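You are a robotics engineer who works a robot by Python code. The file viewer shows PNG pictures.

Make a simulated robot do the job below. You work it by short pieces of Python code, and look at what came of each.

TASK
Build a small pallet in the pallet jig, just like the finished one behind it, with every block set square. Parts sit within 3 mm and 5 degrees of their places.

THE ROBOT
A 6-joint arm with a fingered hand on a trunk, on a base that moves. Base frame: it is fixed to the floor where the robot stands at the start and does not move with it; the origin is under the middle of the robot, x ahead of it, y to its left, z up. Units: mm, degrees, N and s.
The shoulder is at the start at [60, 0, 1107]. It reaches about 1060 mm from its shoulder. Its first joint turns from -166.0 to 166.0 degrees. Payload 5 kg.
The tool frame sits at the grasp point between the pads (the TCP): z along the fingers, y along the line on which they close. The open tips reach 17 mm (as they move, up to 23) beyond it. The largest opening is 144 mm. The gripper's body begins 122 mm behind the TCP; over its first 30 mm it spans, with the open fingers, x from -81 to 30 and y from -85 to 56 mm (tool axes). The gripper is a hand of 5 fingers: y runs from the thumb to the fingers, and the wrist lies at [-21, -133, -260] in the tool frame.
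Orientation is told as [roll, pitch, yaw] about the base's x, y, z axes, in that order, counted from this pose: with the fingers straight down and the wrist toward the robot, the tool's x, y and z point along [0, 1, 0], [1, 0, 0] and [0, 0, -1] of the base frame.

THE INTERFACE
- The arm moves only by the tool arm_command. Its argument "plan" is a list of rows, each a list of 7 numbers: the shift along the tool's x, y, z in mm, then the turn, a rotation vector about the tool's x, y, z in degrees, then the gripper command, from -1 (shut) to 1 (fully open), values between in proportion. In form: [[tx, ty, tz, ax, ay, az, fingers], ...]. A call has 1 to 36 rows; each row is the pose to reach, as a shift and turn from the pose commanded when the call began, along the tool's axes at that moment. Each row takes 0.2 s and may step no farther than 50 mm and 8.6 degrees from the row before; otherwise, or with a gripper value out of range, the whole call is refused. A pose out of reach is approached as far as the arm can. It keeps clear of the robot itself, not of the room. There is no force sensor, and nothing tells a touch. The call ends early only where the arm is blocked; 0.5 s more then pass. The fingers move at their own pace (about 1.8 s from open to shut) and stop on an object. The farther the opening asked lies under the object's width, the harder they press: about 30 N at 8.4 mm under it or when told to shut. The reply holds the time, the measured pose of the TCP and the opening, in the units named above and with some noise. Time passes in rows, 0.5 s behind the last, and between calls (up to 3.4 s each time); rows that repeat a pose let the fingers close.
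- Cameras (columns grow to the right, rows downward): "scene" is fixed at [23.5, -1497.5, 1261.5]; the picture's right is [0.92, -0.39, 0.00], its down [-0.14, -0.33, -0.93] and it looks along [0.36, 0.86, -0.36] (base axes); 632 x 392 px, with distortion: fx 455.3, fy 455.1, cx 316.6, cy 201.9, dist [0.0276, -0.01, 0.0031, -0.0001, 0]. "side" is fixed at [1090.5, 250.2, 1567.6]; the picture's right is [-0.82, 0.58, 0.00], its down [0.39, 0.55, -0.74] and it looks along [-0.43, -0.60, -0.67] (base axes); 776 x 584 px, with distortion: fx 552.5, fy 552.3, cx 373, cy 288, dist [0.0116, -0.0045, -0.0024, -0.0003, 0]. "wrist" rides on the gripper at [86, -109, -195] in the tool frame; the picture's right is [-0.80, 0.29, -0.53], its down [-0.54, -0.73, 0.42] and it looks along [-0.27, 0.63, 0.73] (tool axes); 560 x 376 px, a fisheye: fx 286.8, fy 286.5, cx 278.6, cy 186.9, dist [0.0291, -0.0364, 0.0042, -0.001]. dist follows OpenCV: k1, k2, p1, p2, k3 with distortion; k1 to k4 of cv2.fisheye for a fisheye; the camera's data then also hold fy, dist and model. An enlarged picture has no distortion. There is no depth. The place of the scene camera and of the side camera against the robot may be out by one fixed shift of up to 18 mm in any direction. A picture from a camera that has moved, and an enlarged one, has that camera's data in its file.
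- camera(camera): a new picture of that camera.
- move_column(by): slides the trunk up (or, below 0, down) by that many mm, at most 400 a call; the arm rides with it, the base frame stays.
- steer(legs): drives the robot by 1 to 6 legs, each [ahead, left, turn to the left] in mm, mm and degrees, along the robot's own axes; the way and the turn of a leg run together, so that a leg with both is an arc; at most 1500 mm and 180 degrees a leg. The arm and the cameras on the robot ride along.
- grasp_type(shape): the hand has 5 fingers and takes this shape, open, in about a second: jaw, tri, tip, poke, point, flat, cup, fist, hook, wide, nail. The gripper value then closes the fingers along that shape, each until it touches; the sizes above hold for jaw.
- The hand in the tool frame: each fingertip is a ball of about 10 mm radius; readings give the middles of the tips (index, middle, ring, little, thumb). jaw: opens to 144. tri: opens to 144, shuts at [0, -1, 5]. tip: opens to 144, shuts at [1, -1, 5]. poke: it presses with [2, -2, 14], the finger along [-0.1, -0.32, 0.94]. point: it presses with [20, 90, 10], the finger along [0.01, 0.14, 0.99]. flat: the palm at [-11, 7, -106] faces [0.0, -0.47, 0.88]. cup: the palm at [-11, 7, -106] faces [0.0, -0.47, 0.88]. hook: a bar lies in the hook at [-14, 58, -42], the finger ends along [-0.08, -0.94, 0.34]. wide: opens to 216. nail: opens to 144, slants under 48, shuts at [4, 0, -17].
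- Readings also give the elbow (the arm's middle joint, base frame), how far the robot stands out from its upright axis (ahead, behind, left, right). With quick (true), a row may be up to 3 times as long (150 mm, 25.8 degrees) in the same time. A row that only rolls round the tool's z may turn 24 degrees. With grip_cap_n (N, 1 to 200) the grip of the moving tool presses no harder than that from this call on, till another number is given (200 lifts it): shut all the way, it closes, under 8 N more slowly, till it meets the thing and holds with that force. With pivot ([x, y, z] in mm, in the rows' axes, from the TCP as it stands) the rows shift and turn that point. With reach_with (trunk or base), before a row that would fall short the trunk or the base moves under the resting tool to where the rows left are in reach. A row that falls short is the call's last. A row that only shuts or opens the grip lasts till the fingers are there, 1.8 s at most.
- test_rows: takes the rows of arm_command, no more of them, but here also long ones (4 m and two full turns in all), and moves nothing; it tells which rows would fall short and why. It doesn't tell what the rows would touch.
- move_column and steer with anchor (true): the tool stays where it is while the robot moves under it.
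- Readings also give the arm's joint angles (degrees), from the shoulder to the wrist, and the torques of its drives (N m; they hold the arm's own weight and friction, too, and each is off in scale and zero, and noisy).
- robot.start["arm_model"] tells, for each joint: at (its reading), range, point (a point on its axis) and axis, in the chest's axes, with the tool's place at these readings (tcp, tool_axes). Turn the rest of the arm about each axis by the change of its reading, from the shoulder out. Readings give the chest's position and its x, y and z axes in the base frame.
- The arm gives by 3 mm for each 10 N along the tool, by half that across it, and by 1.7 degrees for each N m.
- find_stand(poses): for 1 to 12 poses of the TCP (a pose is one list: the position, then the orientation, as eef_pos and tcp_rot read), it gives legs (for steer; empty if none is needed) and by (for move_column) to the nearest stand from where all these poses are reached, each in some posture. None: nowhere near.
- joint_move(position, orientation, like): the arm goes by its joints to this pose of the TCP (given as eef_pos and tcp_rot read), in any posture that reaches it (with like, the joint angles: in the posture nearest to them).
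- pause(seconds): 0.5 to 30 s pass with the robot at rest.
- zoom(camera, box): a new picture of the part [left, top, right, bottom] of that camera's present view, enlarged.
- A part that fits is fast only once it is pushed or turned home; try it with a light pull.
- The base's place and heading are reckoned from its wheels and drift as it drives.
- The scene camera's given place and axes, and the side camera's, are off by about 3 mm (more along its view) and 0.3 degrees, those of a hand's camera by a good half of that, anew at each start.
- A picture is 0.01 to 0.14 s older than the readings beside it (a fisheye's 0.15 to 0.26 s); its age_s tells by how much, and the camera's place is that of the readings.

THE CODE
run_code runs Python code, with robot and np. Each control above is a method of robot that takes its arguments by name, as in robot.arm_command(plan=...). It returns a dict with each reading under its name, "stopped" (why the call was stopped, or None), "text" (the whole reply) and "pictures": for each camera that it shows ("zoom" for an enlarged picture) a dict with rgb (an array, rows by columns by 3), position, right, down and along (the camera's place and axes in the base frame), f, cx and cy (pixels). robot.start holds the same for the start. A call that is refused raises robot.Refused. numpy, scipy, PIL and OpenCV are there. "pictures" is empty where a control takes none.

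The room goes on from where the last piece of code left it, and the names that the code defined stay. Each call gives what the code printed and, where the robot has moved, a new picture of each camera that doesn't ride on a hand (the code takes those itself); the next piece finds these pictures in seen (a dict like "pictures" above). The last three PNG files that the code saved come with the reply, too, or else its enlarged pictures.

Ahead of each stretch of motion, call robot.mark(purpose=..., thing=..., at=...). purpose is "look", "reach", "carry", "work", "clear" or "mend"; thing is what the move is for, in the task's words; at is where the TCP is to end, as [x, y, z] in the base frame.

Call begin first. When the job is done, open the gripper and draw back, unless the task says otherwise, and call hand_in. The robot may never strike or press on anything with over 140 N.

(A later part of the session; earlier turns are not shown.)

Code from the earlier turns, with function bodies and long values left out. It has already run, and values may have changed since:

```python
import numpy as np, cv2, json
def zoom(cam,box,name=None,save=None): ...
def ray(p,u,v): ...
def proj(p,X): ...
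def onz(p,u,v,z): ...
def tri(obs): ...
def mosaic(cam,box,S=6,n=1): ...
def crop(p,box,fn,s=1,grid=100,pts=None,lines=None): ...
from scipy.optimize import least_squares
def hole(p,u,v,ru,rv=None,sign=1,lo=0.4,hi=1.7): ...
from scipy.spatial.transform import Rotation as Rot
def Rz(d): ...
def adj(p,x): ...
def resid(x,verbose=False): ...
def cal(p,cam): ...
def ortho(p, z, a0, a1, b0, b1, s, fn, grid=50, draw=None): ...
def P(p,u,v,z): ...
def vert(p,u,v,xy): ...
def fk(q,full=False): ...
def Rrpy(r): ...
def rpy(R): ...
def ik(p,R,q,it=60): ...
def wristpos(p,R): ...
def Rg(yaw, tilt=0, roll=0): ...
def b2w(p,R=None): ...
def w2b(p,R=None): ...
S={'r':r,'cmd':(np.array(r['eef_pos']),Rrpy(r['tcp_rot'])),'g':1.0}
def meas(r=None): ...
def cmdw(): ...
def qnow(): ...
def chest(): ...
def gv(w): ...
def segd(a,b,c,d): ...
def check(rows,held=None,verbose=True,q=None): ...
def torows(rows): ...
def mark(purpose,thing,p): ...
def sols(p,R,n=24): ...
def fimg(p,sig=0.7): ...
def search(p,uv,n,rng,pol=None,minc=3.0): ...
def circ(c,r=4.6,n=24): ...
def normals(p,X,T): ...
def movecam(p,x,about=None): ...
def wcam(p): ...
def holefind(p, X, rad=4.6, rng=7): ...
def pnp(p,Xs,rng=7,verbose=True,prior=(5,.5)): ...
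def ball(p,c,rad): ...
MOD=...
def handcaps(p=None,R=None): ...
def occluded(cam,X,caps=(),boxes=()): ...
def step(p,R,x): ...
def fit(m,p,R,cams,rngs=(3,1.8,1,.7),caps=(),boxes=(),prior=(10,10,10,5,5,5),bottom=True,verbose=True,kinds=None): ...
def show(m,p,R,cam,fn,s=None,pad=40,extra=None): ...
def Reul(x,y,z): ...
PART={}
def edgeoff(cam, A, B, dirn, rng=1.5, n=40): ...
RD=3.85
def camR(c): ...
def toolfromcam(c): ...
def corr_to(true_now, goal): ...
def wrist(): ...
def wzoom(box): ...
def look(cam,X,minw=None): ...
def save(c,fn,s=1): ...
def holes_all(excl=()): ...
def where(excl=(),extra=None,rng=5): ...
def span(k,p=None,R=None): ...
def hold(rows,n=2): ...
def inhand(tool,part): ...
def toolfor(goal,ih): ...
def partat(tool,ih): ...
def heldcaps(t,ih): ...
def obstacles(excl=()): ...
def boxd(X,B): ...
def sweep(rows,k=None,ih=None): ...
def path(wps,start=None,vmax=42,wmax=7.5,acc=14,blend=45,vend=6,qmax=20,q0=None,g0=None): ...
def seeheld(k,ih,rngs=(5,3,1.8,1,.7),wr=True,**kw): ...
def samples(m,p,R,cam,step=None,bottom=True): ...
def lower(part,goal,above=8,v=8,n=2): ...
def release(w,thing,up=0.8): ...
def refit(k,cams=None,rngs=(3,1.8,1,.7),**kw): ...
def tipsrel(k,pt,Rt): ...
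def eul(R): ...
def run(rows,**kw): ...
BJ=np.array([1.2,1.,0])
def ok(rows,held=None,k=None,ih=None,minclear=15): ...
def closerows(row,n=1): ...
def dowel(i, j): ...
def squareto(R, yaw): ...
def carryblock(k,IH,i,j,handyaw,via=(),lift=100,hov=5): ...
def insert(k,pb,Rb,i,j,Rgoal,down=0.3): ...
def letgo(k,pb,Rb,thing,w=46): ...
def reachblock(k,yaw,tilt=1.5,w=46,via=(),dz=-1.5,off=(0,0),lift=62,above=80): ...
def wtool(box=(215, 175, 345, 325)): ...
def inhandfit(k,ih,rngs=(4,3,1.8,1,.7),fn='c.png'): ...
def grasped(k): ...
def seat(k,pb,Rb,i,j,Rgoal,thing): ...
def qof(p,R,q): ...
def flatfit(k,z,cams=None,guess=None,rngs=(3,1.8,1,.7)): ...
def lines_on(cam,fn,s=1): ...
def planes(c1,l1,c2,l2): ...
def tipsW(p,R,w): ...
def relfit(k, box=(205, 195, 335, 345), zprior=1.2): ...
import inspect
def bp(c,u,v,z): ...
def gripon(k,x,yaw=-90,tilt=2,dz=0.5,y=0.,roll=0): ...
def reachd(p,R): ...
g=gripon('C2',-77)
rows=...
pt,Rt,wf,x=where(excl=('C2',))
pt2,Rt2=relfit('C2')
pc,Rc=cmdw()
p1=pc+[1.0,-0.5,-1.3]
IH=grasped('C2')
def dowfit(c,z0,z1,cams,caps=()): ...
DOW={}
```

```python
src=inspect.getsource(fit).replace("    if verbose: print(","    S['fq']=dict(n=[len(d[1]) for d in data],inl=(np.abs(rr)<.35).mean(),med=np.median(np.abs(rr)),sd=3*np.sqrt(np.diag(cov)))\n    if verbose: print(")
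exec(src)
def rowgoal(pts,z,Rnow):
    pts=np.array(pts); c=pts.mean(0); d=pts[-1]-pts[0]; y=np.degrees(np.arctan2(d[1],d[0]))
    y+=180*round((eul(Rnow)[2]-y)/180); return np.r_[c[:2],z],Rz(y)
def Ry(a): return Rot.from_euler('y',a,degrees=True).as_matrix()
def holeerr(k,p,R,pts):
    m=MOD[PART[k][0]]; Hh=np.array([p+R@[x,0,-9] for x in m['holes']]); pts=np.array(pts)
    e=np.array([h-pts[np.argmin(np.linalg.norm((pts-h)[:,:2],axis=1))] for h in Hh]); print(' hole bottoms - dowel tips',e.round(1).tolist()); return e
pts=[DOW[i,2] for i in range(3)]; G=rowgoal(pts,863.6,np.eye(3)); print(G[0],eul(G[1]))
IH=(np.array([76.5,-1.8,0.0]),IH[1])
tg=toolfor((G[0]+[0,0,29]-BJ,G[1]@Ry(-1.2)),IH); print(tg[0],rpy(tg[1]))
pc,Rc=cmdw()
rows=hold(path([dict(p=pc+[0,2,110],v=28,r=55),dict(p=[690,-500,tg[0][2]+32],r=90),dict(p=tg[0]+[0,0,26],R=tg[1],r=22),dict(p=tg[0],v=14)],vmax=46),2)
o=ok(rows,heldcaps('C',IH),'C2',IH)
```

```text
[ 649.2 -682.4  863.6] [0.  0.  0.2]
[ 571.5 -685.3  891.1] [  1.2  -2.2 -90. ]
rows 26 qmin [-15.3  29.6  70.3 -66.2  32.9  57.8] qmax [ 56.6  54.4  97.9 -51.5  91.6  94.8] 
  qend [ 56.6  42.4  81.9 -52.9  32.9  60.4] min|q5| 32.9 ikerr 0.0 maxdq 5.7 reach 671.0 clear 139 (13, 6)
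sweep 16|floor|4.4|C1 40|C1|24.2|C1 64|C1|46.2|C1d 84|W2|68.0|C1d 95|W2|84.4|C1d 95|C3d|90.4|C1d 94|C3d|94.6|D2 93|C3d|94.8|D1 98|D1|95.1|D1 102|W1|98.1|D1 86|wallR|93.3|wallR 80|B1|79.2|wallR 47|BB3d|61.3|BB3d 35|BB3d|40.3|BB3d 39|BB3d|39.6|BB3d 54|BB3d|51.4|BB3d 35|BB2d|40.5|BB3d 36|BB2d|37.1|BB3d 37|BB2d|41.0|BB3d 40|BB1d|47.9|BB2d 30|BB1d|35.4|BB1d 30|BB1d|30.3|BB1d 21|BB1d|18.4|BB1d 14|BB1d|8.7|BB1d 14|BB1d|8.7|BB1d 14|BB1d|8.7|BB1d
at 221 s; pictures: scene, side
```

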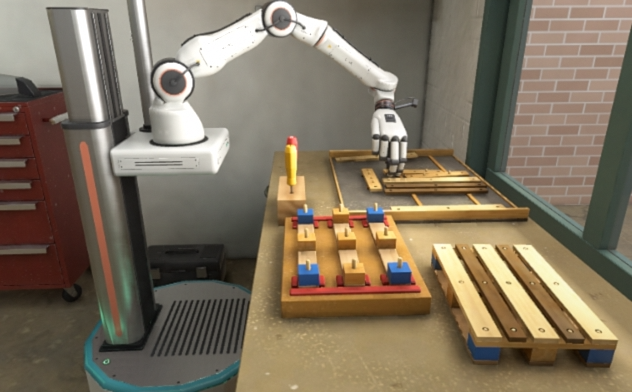

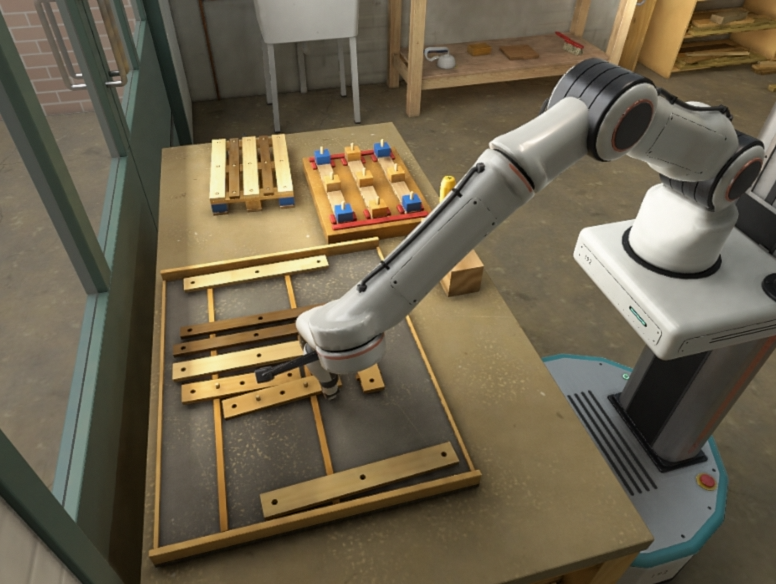

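```python
def seeboard(k,ih,droops=(0,1.2,2.4),rngs=(4,2.5,1.5,1,.7),pics=True,dzs=(0,)):
    t=PART[k][0]; tool=meas(); p,R=partat(tool,ih)
    za=look('side',span(k,p,R)); zb=look('scene',span(k,p,R))
    bx=[(MOD[v[0]],v[1],v[2]) for kk,v in PART.items() if kk!=k and np.linalg.norm(v[1]-p)<330]
    sg=np.sign((R.T@(p-tool[0]))[0]); C=[]
    for d in droops:
      for dz in dzs:
        D=R@Ry(d*sg)@R.T; p1,R1=tool[0]+D@(p-tool[0])+[0,0,dz],D@R
        a=fit(MOD[t],p1,R1,[za,zb],caps=handcaps(*tool),boxes=bx,rngs=rngs,verbose=False); q=S['fq']; C.append((q['inl']*sum(q['n']),a,q))
    C.sort(key=lambda c:-c[0]); _,(pb,Rb),q=C[0]; S['fq']=q
    print(' expect',p,eul(R),'\n fit',pb.round(2).tolist(),eul(Rb).round(2).tolist(),'n',q['n'],'inl %.2f med %.2f'%(q['inl'],q['med']),'sd',q['sd'].round(2).tolist(),'scores',[int(c[0]) for c in C])
    if pics: show(MOD[t],pb,Rb,za,'a.png',pad=70); show(MOD[t],pb,Rb,zb,'b.png',pad=70)
    S['cams']=[za,zb]; return pb,Rb
mark('carry','cross board',rows[-1][0]); r=run(rows)
pb,Rb=seeboard('C2',IH); e=holeerr('C2',pb,Rb,pts)
```

```text
t 227.3 at [ 571.9 -684.2  890.8] [  0.8  -2.2 -90. ] err [ 0.4  1.1 -0.3] [-0.04, 0.36, -0.02] w 30.4 stopped None
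 expect [ 648.4 -682.3  891.8] [-0.  -0.8  0.2] 
 fit [650.73, -680.53, 890.65] [-0.08, 0.44, 1.95] n [238, 200] inl 0.97 med 0.08 sd [0.11, 0.11, 0.06, 0.21, 0.06, 0.12] scores [425, 425, 425]
 hole bottoms - dowel tips [[1.5, -0.5, 9.3], [1.5, 1.6, 8.6], [1.4, 4.5, 7.9]]
at 227 s; pictures: scene, side, a.png, b.png
```

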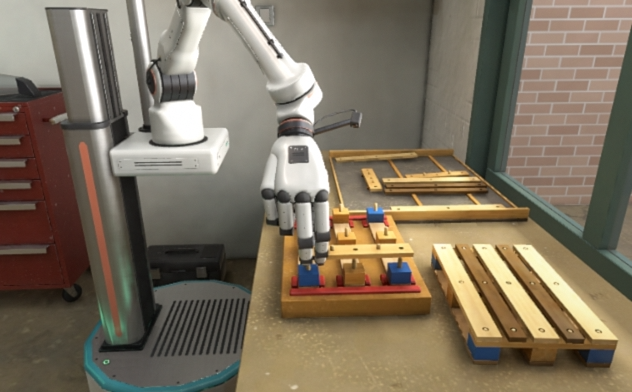

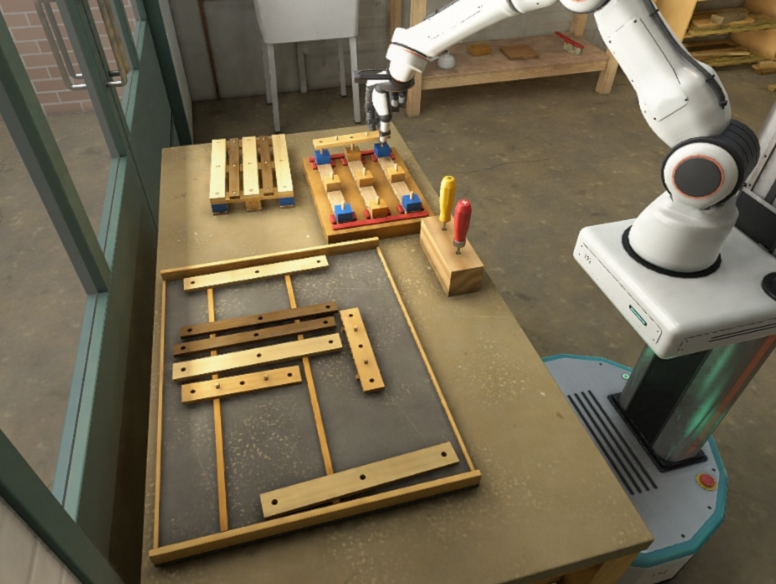

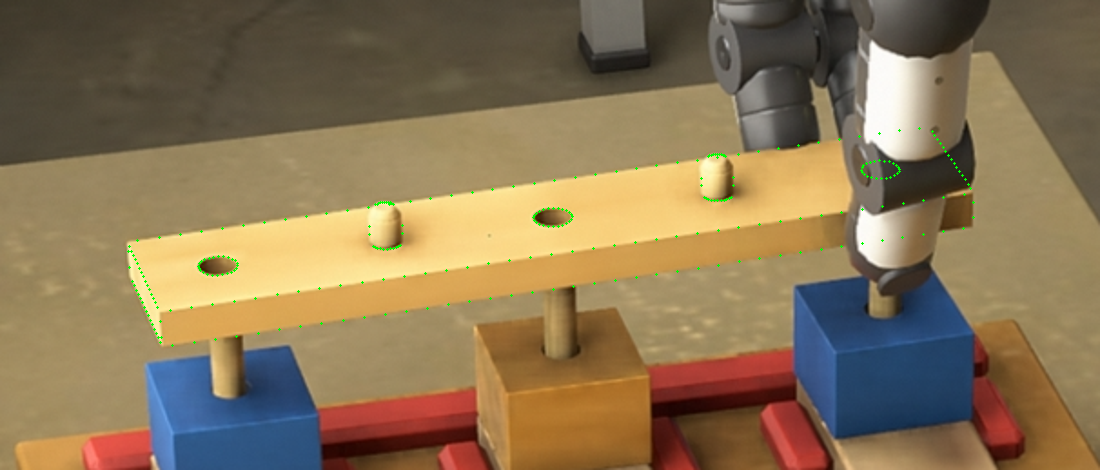

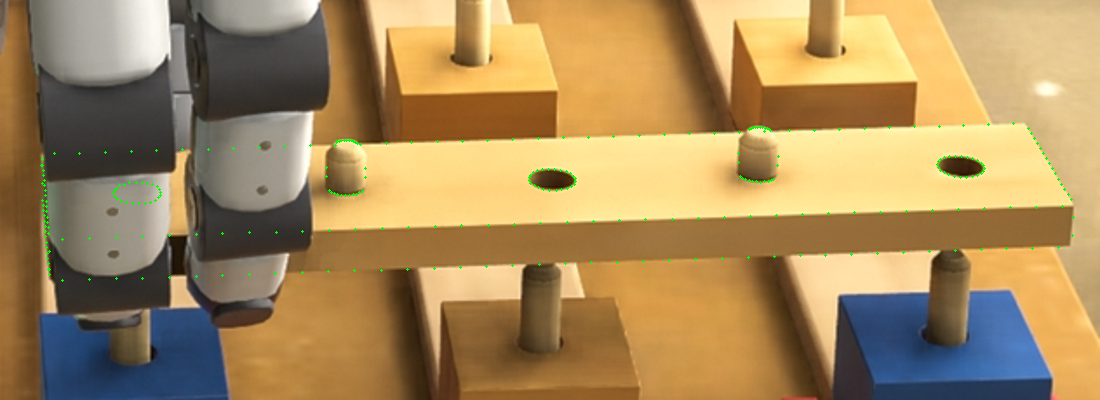

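```python
def align(k,pb,Rb,G,top,thing,v=6):
    g=corr_to((pb,Rb),(np.r_[G[0][:2],top],G[1])); rows=hold(path([dict(p=g[0],R=g[1],v=v,)],vend=3,acc=4,wmax=1.5),1)
    ih=inhand(meas(),(pb,Rb)); mark('carry',thing,g[0]); run(rows); return ih
def sink(k,pb,Rb,G,top,thing,v=6,n=1):
    g=corr_to((pb,Rb),(np.r_[G[0][:2],top],G[1])); pc,Rc=cmdw(); dz=pb[2]-top
    rows=hold(path([dict(p=g[0]+[0,0,dz-1.2],R=g[1],v=2.5,r=.6),dict(p=g[0]+[0,0,max(dz-7,dz*.3)],v=3.5,r=.5),dict(p=g[0],v=v)],vend=3,acc=4),n)
    ih=inhand(meas(),(pb,Rb)); mark('carry',thing,g[0]); run(rows); return ih
pb,Rb=seeboard('C2',inhand(meas(),(pb,Rb)),droops=(0,.8),pics=False); e=holeerr('C2',pb,Rb,pts)
ih=align('C2',pb,Rb,G,885.0,'cross board')
pb,Rb=seeboard('C2',ih,droops=(0,.8)); e=holeerr('C2',pb,Rb,pts)
if np.abs(e[:,:2]).max()<1.8 and S['fq']['inl']>.9 and e[:,2].min()>.5:
    ih=sink('C2',pb,Rb,G,864.2,'cross board')
    pb,Rb=seeboard('C2',ih,droops=(0,-2,-4)); e=holeerr('C2',pb,Rb,pts)
```

```text
expect [ 650.7 -680.5  890.6] [-0.1  0.4  2. ] 
 fit [650.74, -680.4, 890.6] [-0.09, 0.44, 1.96] n [238, 201] inl 0.97 med 0.08 sd [0.1, 0.11, 0.06, 0.21, 0.06, 0.12] scores [425, 425]
 hole bottoms - dowel tips [[1.6, -0.4, 9.2], [1.5, 1.8, 8.6], [1.4, 4.7, 7.9]]
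t 227.9 at [ 570.8 -684.8  884.3] [  1.3  -2.1 -91.9] err [ 0.9  0.1 -0.6] [-0.04, 0.3, -0.13] w 30.4 stopped None
 expect [ 649.7 -683.6  884.8] [-0.  -0.1  0.1] 
 fit [648.72, -682.26, 884.36] [0.04, 0.09, 0.18] n [236, 202] inl 0.99 med 0.08 sd [0.1, 0.1, 0.05, 0.21, 0.06, 0.12] scores [432, 432]
 hole bottoms - dowel tips [[-0.5, 0.3, 2.5], [-0.5, -0.1, 2.3], [-0.5, 0.3, 2.2]]
t 229.3 at [ 571.6 -684.9  865.3] [  1.7  -2.  -91.8] err [1.3 0.1 0.7] [0.09, -0.01, -0.03] w 30.4 stopped None
 expect [ 649.5 -682.2  865.9] [ 0.1 -0.3  0.3] 
 fit [649.9, -682.37, 865.02] [-0.01, -0.38, -0.15] n [228, 199] inl 0.96 med 0.06 sd [0.1, 0.1, 0.06, 0.21, 0.06, 0.11] scores [410, 360, 169]
 hole bottoms - dowel tips [[0.8, 0.7, -17.5], [0.8, -0.2, -17.0], [0.8, -0.3, -16.5]]
at 229 s; pictures: scene, side, a.png, b.png
```

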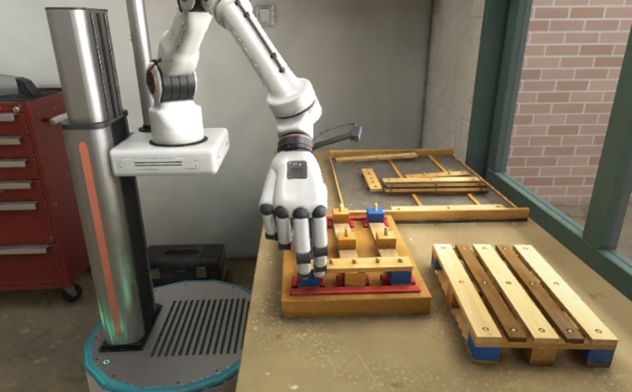

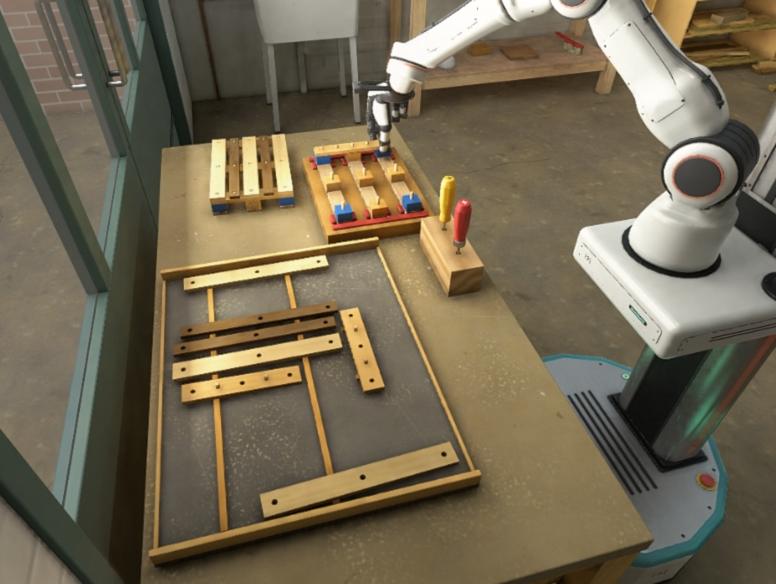

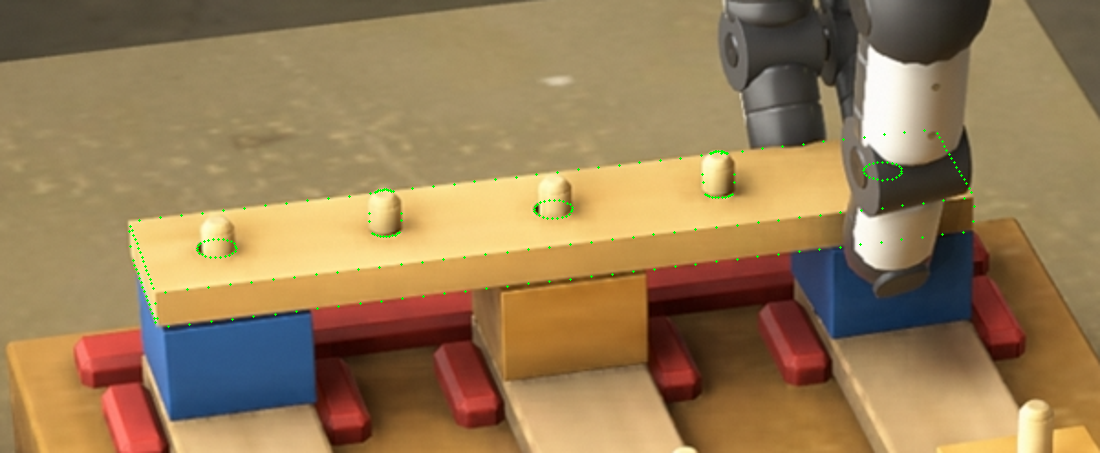

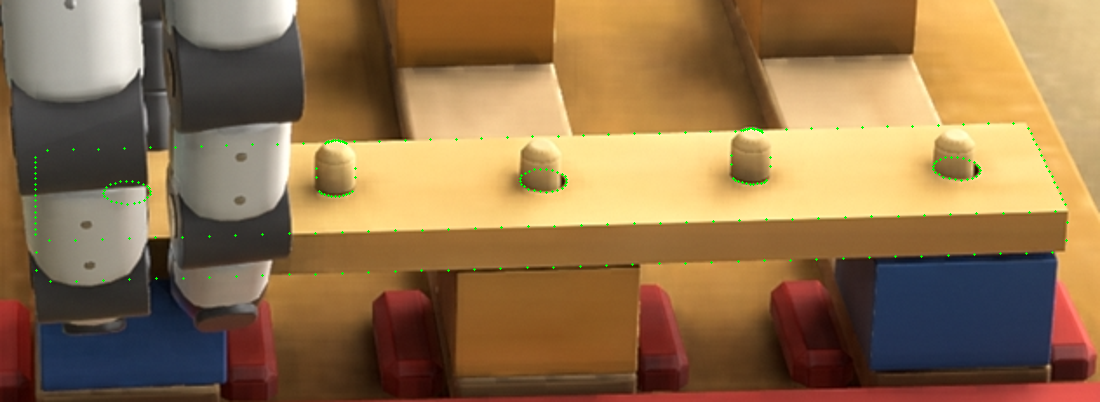

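```python
def setdown(k,pb,Rb,G,thing,w=48,dz=0.2):
    g=corr_to((pb,Rb),(G[0]+[0,0,dz],G[1])); mark('carry',thing,g[0])
    run([(g[0],g[1],-1.),(g[0],g[1],-1.)]); mark('clear',thing,g[0]); run([(g[0],g[1],gv(w))]); PART[k]=(PART[k][0],G[0].copy(),G[1])
setdown('C2',pb,Rb,G,'cross board')
c=refit('C2'); 
flatfit('C3',809.1,cams=[look('side',span('C3'))])
refit('C1',cams=[look('side',span('C1'))],prior=(5,5,.15,.3,.3,3))
flatfit('W2',809.1,cams=[look('side',span('W2'))])
z=look('side',span('C3')); save(z,'a.png',1.3)
```

```text
t 229.8 at [ 571.6 -684.3  864.6] [  1.1  -1.9 -91.3] err [2.  1.3 0.7] [0.2, 0.21, 0.11] w 30.4 stopped None
t 231.3 at [ 571.3 -684.5  864.2] [  1.2  -2.  -91.3] err [1.7 1.1 0.3] [0.1, 0.11, 0.11] w 48.2 stopped None
C2  fit [649.01, -682.62, 863.89] rot [-0.06, -0.0, -0.01] n [215, 200] inl 0.95 med 0.06 sd [0.1, 0.1, 0.06, 0.21, 0.06, 0.11]
C3  fit [782.7, -42.23, 809.1] rot [-0.0, -0.04, -90.11] n [292] inl 1.00 med 0.03 sd [0.06, 0.1, 0.06, 0.08, 0.03, 0.06]
C1  fit [999.64, -12.58, 807.13] rot [-0.08, -2.85, 0.54] n [275] inl 0.99 med 0.04 sd [0.11, 0.35, 0.42, 0.32, 0.46, 0.38]
W2  fit [965.39, -66.62, 809.1] rot [-0.0, -0.0, -0.12] n [283] inl 1.00 med 0.05 sd [0.1, 0.09, 0.06, 0.03, 0.03, 0.05]
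at 231 s; pictures: scene, side, a.png
```

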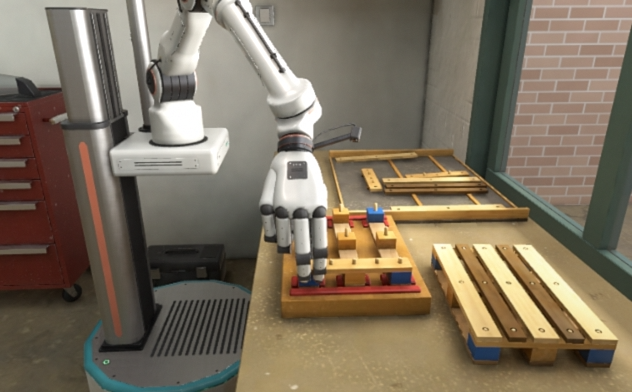

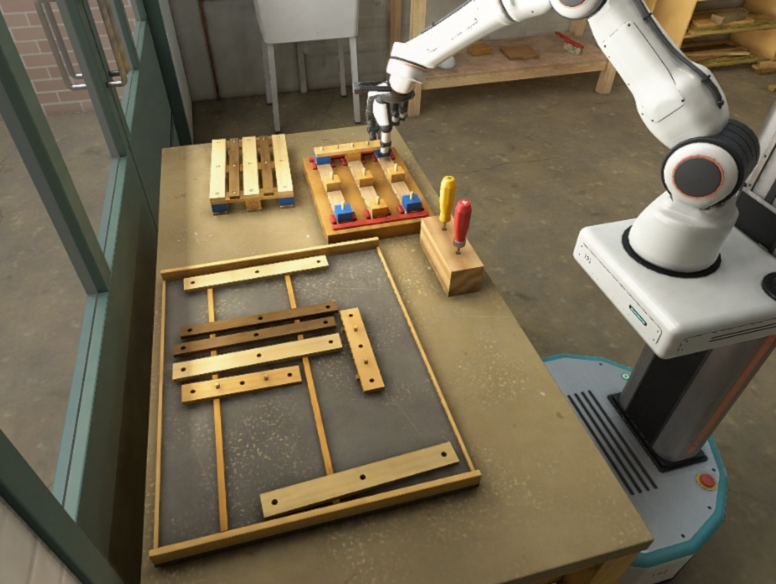

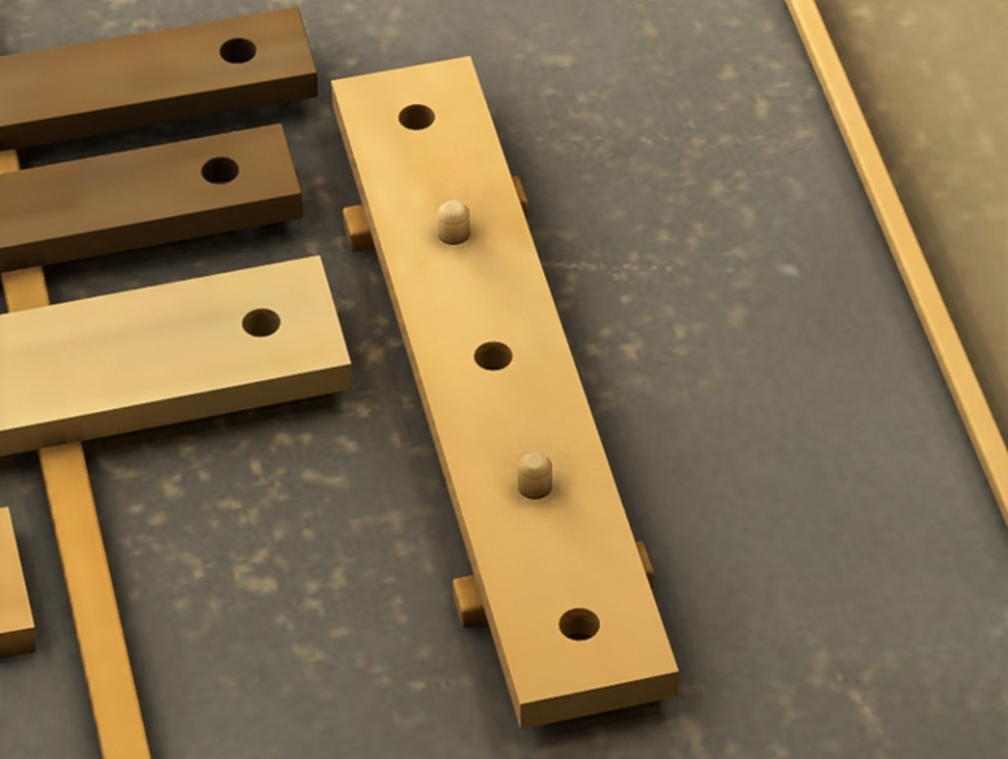

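```python
g=gripon('C3',-13,-90); print(g[0],rpy(g[1]),reachd(*g))
pc,Rc=cmdw(); tgt=g[0]-[0,1,0.8]
rows=hold(path([dict(p=pc+[0,0,62],v=26,r=30),dict(p=[700,-400,935],R=Rg(-130,2),r=100),dict(p=tgt+[0,-15,95],R=g[1],w=50,r=55),dict(p=tgt,v=16)],vmax=46,vend=4),2)
o=ok(rows)
```

```text
[780.9 -28.4 809.7] [  0.   -2.  179.9] 727.7021677684176
rows 27 qmin [ -0.8  35.   49.  -65.5  32.6  60.1] qmax [ 56.4  67.1  88.  -45.6 139.1 134.8] 
  qend [ -0.8  67.1  49.  -45.6 129.  134.8] min|q5| 32.6 ikerr 0.0 maxdq 8.3 reach 728.0 clear 94 (12, 5)
sweep 5|C2 21|C2 39|BB1d 39|BB1d 52|C2d 44|BB2d 44|BB2d 50|BB2d 52|BB3d 45|BB2d 58|BB3d 78|B1 86|wallR 103|wallR 94|D1 88|C3 77|C3d 72|C3d 64|W2 52|W2 38|W2 24|W2 12|W2 6|C3 1|floor 1|floor 1|floor
at 231 s; pictures: scene, side
```

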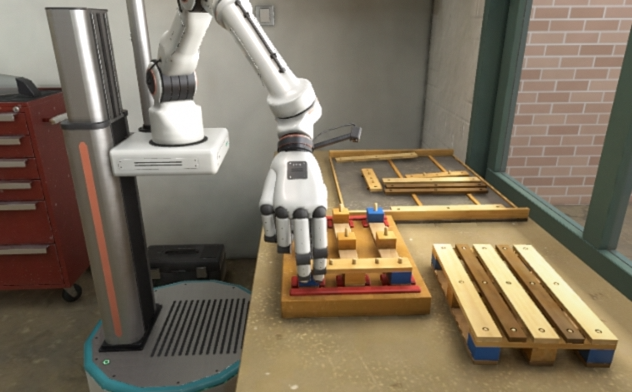

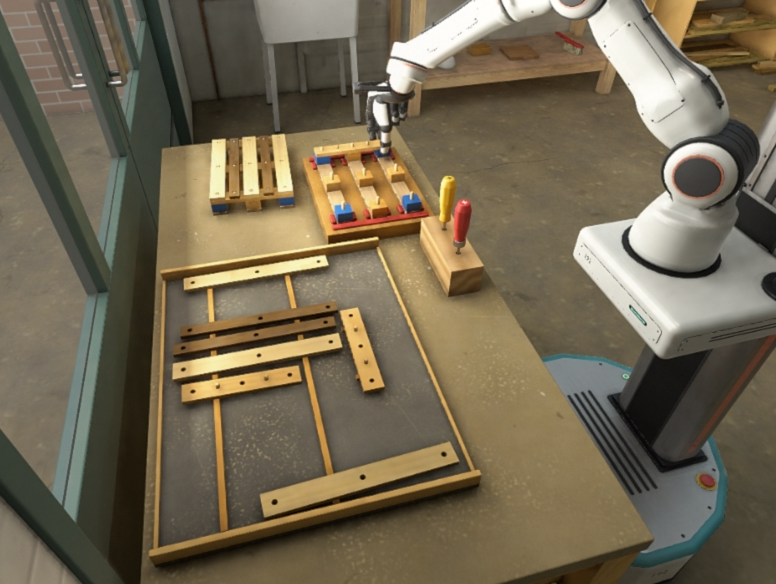

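```python
tgt=g[0]-[0,0,0.0]
rows=hold(path([dict(p=pc+[0,0,62],v=26,r=30),dict(p=[700,-400,935],R=Rg(-130,2),r=100),dict(p=tgt+[0,-15,95],R=g[1],w=50,r=55),dict(p=tgt,v=16)],vmax=46,vend=4),2)
mark('reach','cross board',rows[-1][0]); r=run(rows)
pt2,Rt2=relfit('C3'); tipsrel('C3',pt2,Rt2)
try:
    pt,Rt,wf,x=where(); tipsrel('C3',pt,Rt)
except Exception as ex: print(ex)
```

```text
t 237.5 at [780.7 -27.  810.7] [ -0.1  -2.1 179.7] err [-0.2  1.4  1.1] [0.14, 0.1, -0.19] w 49.6 stopped None
 rel  fit [15.58, -2.35, 1.49] rot [-177.91, 0.16, 0.03] n [92] inl 1.00 med 0.03 sd [0.27, 0.4, 0.71, 0.29, 0.3, 0.3]
 tcp by part [780.5 -26.6 810.7] vs reading [-0.2  0.4 -0. ] vs cmd [-0.4  1.8  1. ]
 tips in part frame [[-3.9, -37.0, -3.4], [-28.2, -37.3, -3.2], [-15.2, 34.0, -3.6]]
pnp 5 [0.81, 0.51, 0.56, 0.22, -0.02, -0.03] res px [0.04, 0.02, 0.04, 0.02, 0.05]
 true tcp [780.6 -26.  810.7] [-0.28, -2.09, 179.84] | vs cam-reading [0.9 1.3 0.8] vs reading [-0.1  1.  -0. ] vs cmd [-0.3  2.4  1. ]
 tips in part frame [[-4.5, -36.8, -3.4], [-28.8, -37.2, -3.2], [-15.9, 34.1, -3.6]]
at 238 s; pictures: scene, side, c.png
```

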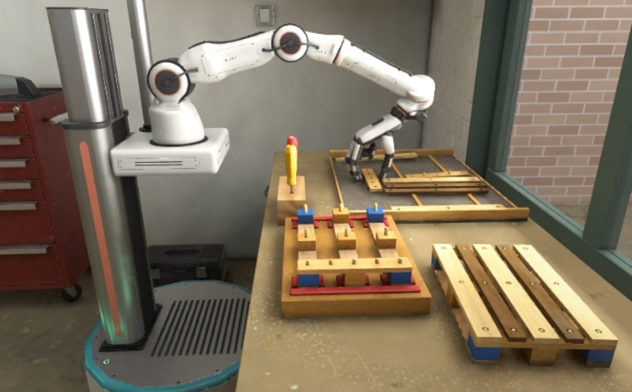

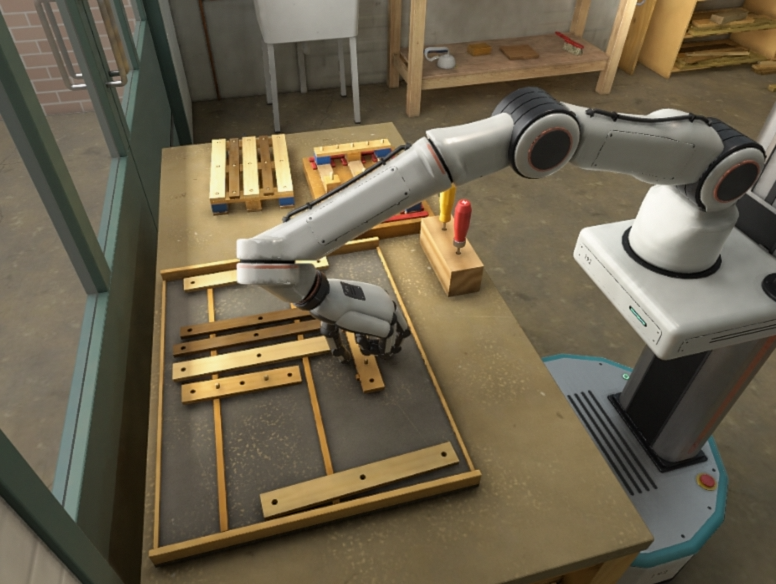

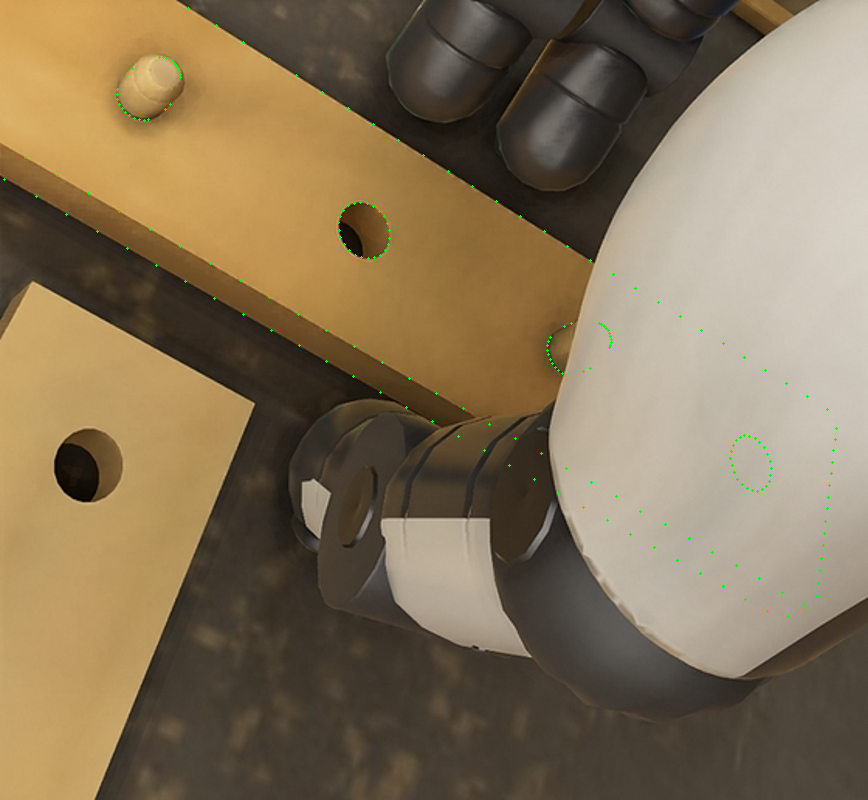

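```python
pc,Rc=cmdw(); p1=pc+[1.0,0,-0.4]
mark('reach','cross board',p1); r=run([(p1,Rc,-1.)],grip_cap_n=15)
IH=grasped('C3'); print(IH[0],eul(IH[1]))
IH=(np.array([IH[0][0],-1.8,0.8]),IH[1])
pts=[DOW[i,1] for i in range(3)]; G=rowgoal(pts,863.8,np.eye(3)); print(G[0],eul(G[1]))
tg=toolfor((G[0]+[0,0,25]-BJ,G[1]),IH); print(tg[0],rpy(tg[1]))
pc,Rc=cmdw()
rows=hold(path([dict(p=pc+[-2,0,112],v=28,r=60),dict(p=[715,-330,935],R=Rg(-112,2),r=90),dict(p=tg[0]+[0,0,32],R=tg[1],r=26),dict(p=tg[0],v=14)],vmax=46),2)
o=ok(rows,heldcaps('C',IH),'C3',IH)
```

```text
t 238.2 at [783.7 -26.7 810.9] [  0.1  -1.8 179.8] err [1.7 1.8 1.7] [-0.06, -0.2, -0.09] w 32.2 stopped None
 in hand  fit [14.13, 0.19, 2.21] rot [-178.46, 0.06, 0.17] n [87] inl 1.00 med 0.02 sd [0.68, 1.04, 1.92, 1.15, 1.63, 1.05]
 tips in part frame [[-2.0, -25.4, -3.2], [-26.7, -26.0, -3.6], [-15.7, 30.6, -4.4]]
[14.1  0.2  2.2] [-178.5    0.1    0.2]
[ 649.5 -550.7  863.8] [0.  0.  0.2]
[ 634.2 -553.5  889.7] [ -0.1  -1.5 -89.6]
rows 23 qmin [ -0.8  29.   49.5 -65.7  38.9  75.1] qmax [ 43.8  65.7  98.  -46.5 140.2 133.8] 
  qend [ 43.8  34.3  95.7 -64.2  38.9  78.3] min|q5| 38.9 ikerr 0.0 maxdq 9.4 reach 727.0 clear 69 (12, 8)
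sweep 13|W2|6.0|D1 31|W2|30.4|D1 56|W2|57.7|D1 79|W2|82.9|D1 97|W2|100.9|D1 103|W2|105.4|D1 106|D2|107.0|D1 107|D1|107.2|wallR 111|D1|97.7|wallR 112|wallR|94.8|wallR 97|wallR|96.0|wallR 92|wallR|88.4|sdY 64|BB3d|66.1|BB3d 49|BB2d|49.1|BB3d 47|BB2d|46.5|BB2d 44|BB2d|46.9|BB1d 39|BB2d|44.8|BB3d 35|BB2d|39.1|BB2d 31|BB2d|29.5|BB2d 22|BB2d|16.5|BB2d 17|BB2d|6.7|BB2d 17|BB2d|6.7|BB2d 17|BB2d|6.7|BB2d
at 238 s; pictures: scene, side, c.png
```

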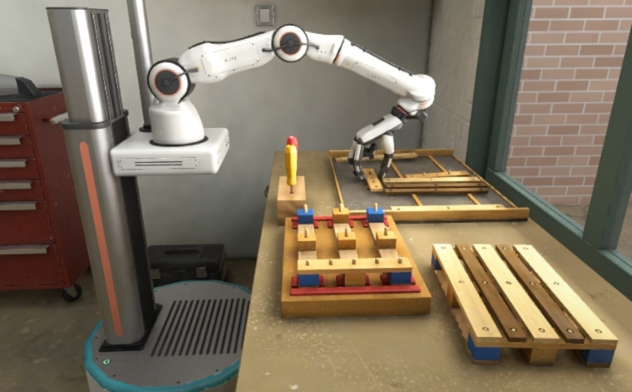

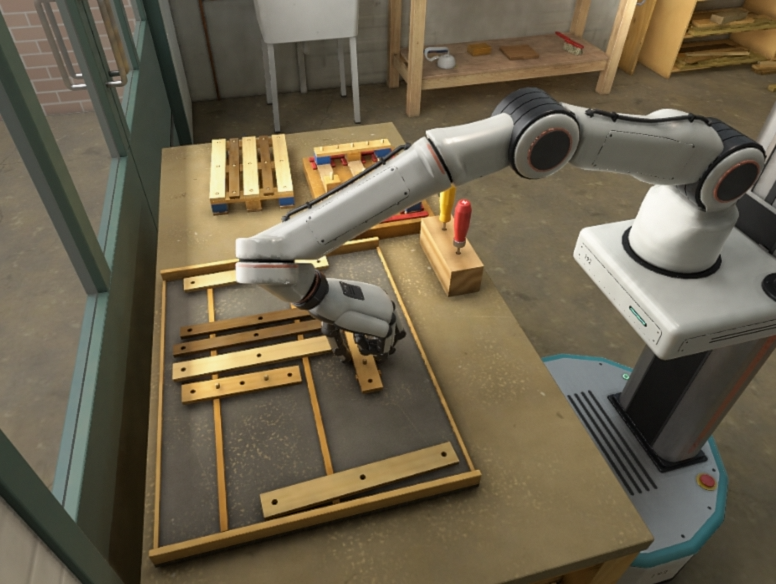

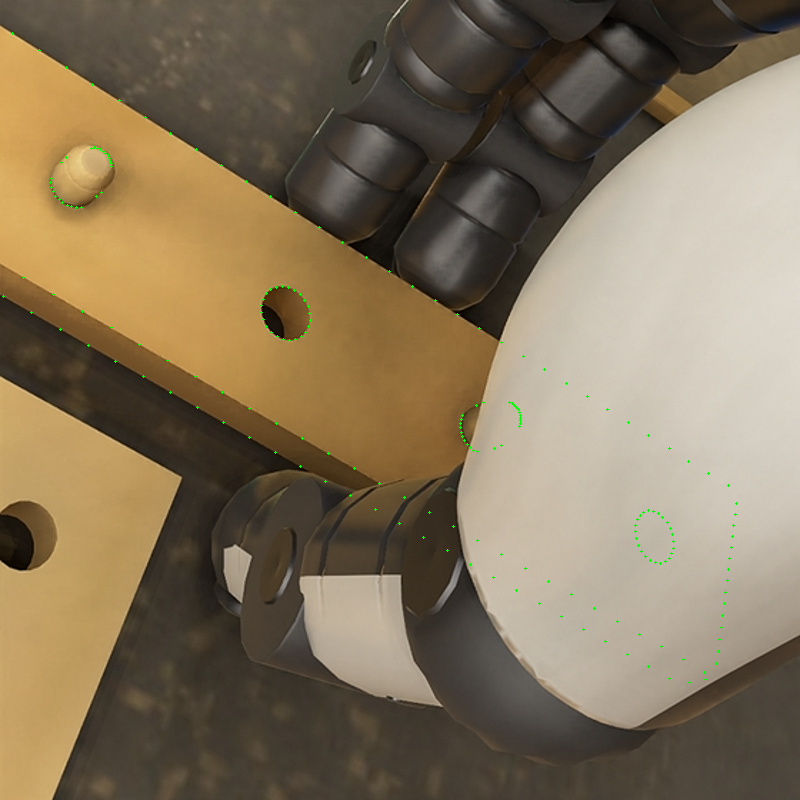

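```python
rr=robot.camera(camera='wrist'); print(rr.get('fingertips'),rr.get('gripper_width'))
ih=inhandfit('C3',IH); print(ih[0],eul(ih[1]))
assert abs(ih[0][1])<4 and ih[0][2]<3
mark('carry','cross board',rows[-1][0]); r=run(rows)
pb,Rb=seeboard('C3',IH,droops=(0,1),dzs=(0,-1.5)); e=holeerr('C3',pb,Rb,pts)
```

```text
None None
 in hand  fit [14.12, 0.19, 2.22] rot [-178.46, 0.07, 0.17] n [88] inl 0.99 med 0.02 sd [0.67, 1.04, 1.91, 1.14, 1.63, 1.06]
[14.1  0.2  2.2] [-178.5    0.1    0.2]
t 243.8 at [ 635.8 -551.2  889.3] [  0.   -1.5 -89.7] err [ 1.6  2.3 -0.3] [0.04, -0.07, -0.07] w 28.6 stopped None
 expect [ 649.9 -549.3  888.5] [ 0.  -0.1  0.1] 
 fit [651.32, -550.71, 888.4] [0.43, 1.12, -0.2] n [255, 214] inl 0.97 med 0.07 sd [0.09, 0.1, 0.05, 0.22, 0.05, 0.09] scores [456, 456, 456, 456]
 hole bottoms - dowel tips [[1.6, 0.6, 8.0], [1.6, -0.1, 6.3], [1.8, -0.5, 4.7]]
at 244 s; pictures: scene, side, c.png, a.png, b.png
```

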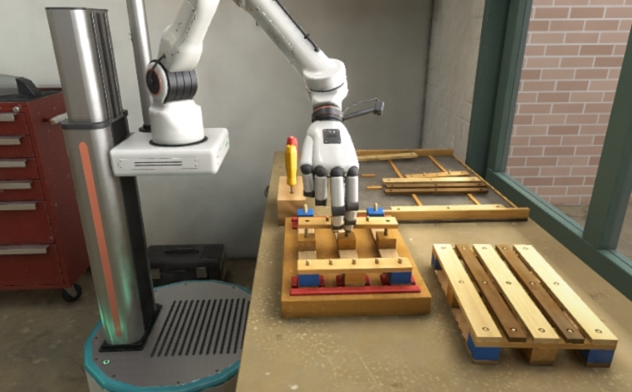

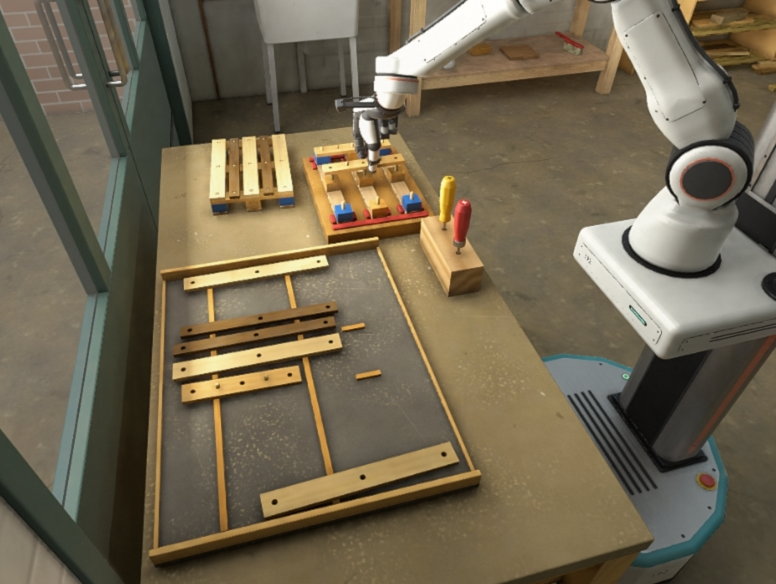

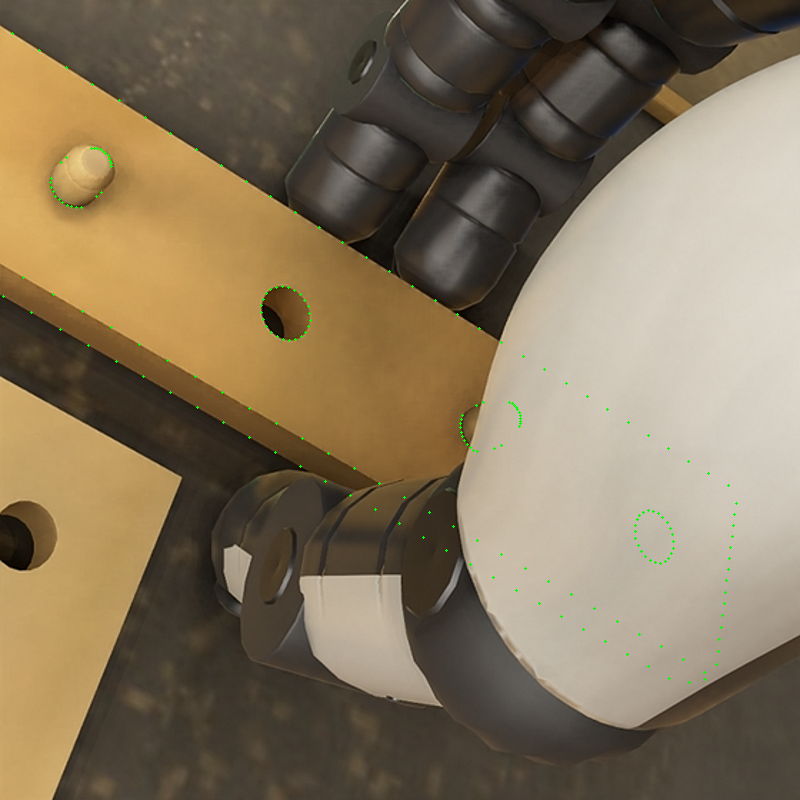

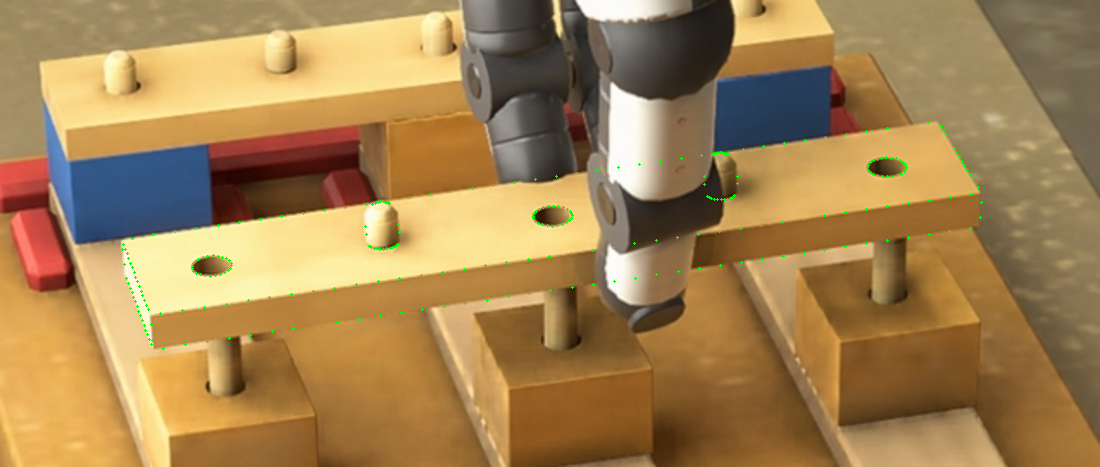

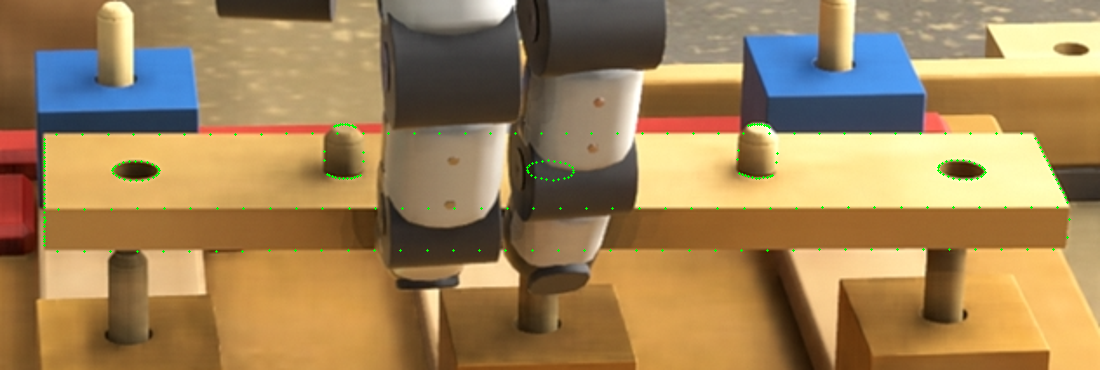

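```python
def sink2(k,pb,Rb,G,top,thing,tip=873.,v=6,n=1):
    g=corr_to((pb,Rb),(np.r_[G[0][:2],top],G[1])); h=tip+9-top
    rows=hold(path([dict(p=g[0]+[0,0,min(h+2.5,pb[2]-top-1)],R=g[1],v=3,r=.8),dict(p=g[0]+[0,0,max(h-4.5,1.5)],v=3.5,r=.5),dict(p=g[0],v=v)],vend=3,acc=4,wmax=1),n)
    ih=inhand(meas(),(pb,Rb)); mark('carry',thing,g[0]); run(rows); return ih
pb,Rb=seeboard('C3',inhand(meas(),(pb,Rb)),droops=(0,),pics=False); e=holeerr('C3',pb,Rb,pts)
assert np.abs(e[:,:2]).max()<2.5 and S['fq']['inl']>.9 and e[:,2].min()>3
ih=sink2('C3',pb,Rb,G,863.6,'cross board')
pb,Rb=seeboard('C3',ih,droops=(0,-2),dzs=(0,3)); e=holeerr('C3',pb,Rb,pts)
```

```text
expect [ 651.3 -550.7  888.4] [ 0.4  1.1 -0.2] 
 fit [651.32, -550.65, 888.46] [0.44, 1.12, -0.2] n [255, 214] inl 0.97 med 0.07 sd [0.09, 0.11, 0.05, 0.23, 0.05, 0.09] scores [457]
 hole bottoms - dowel tips [[1.6, 0.7, 8.1], [1.6, -0.0, 6.4], [1.8, -0.4, 4.8]]
t 245.7 at [ 633.9 -551.9  865.3] [  1.1  -1.8 -89.1] err [1.5 1.7 0.8] [0.19, -0.04, 0.17] w 28.5 stopped None
 expect [ 649.4 -551.2  864.8] [0.1 0.  0.4] 
 fit [648.98, -550.27, 863.94] [-0.04, -0.03, 0.26] n [227, 208] inl 0.94 med 0.07 sd [0.09, 0.11, 0.05, 0.23, 0.05, 0.09] scores [411, 411, 411, 192]
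 hole bottoms - dowel tips [[-0.6, 0.3, -18.1], [-0.6, 0.3, -18.1], [-0.3, 0.5, -18.1]]
at 246 s; pictures: scene, side, a.png, b.png
```

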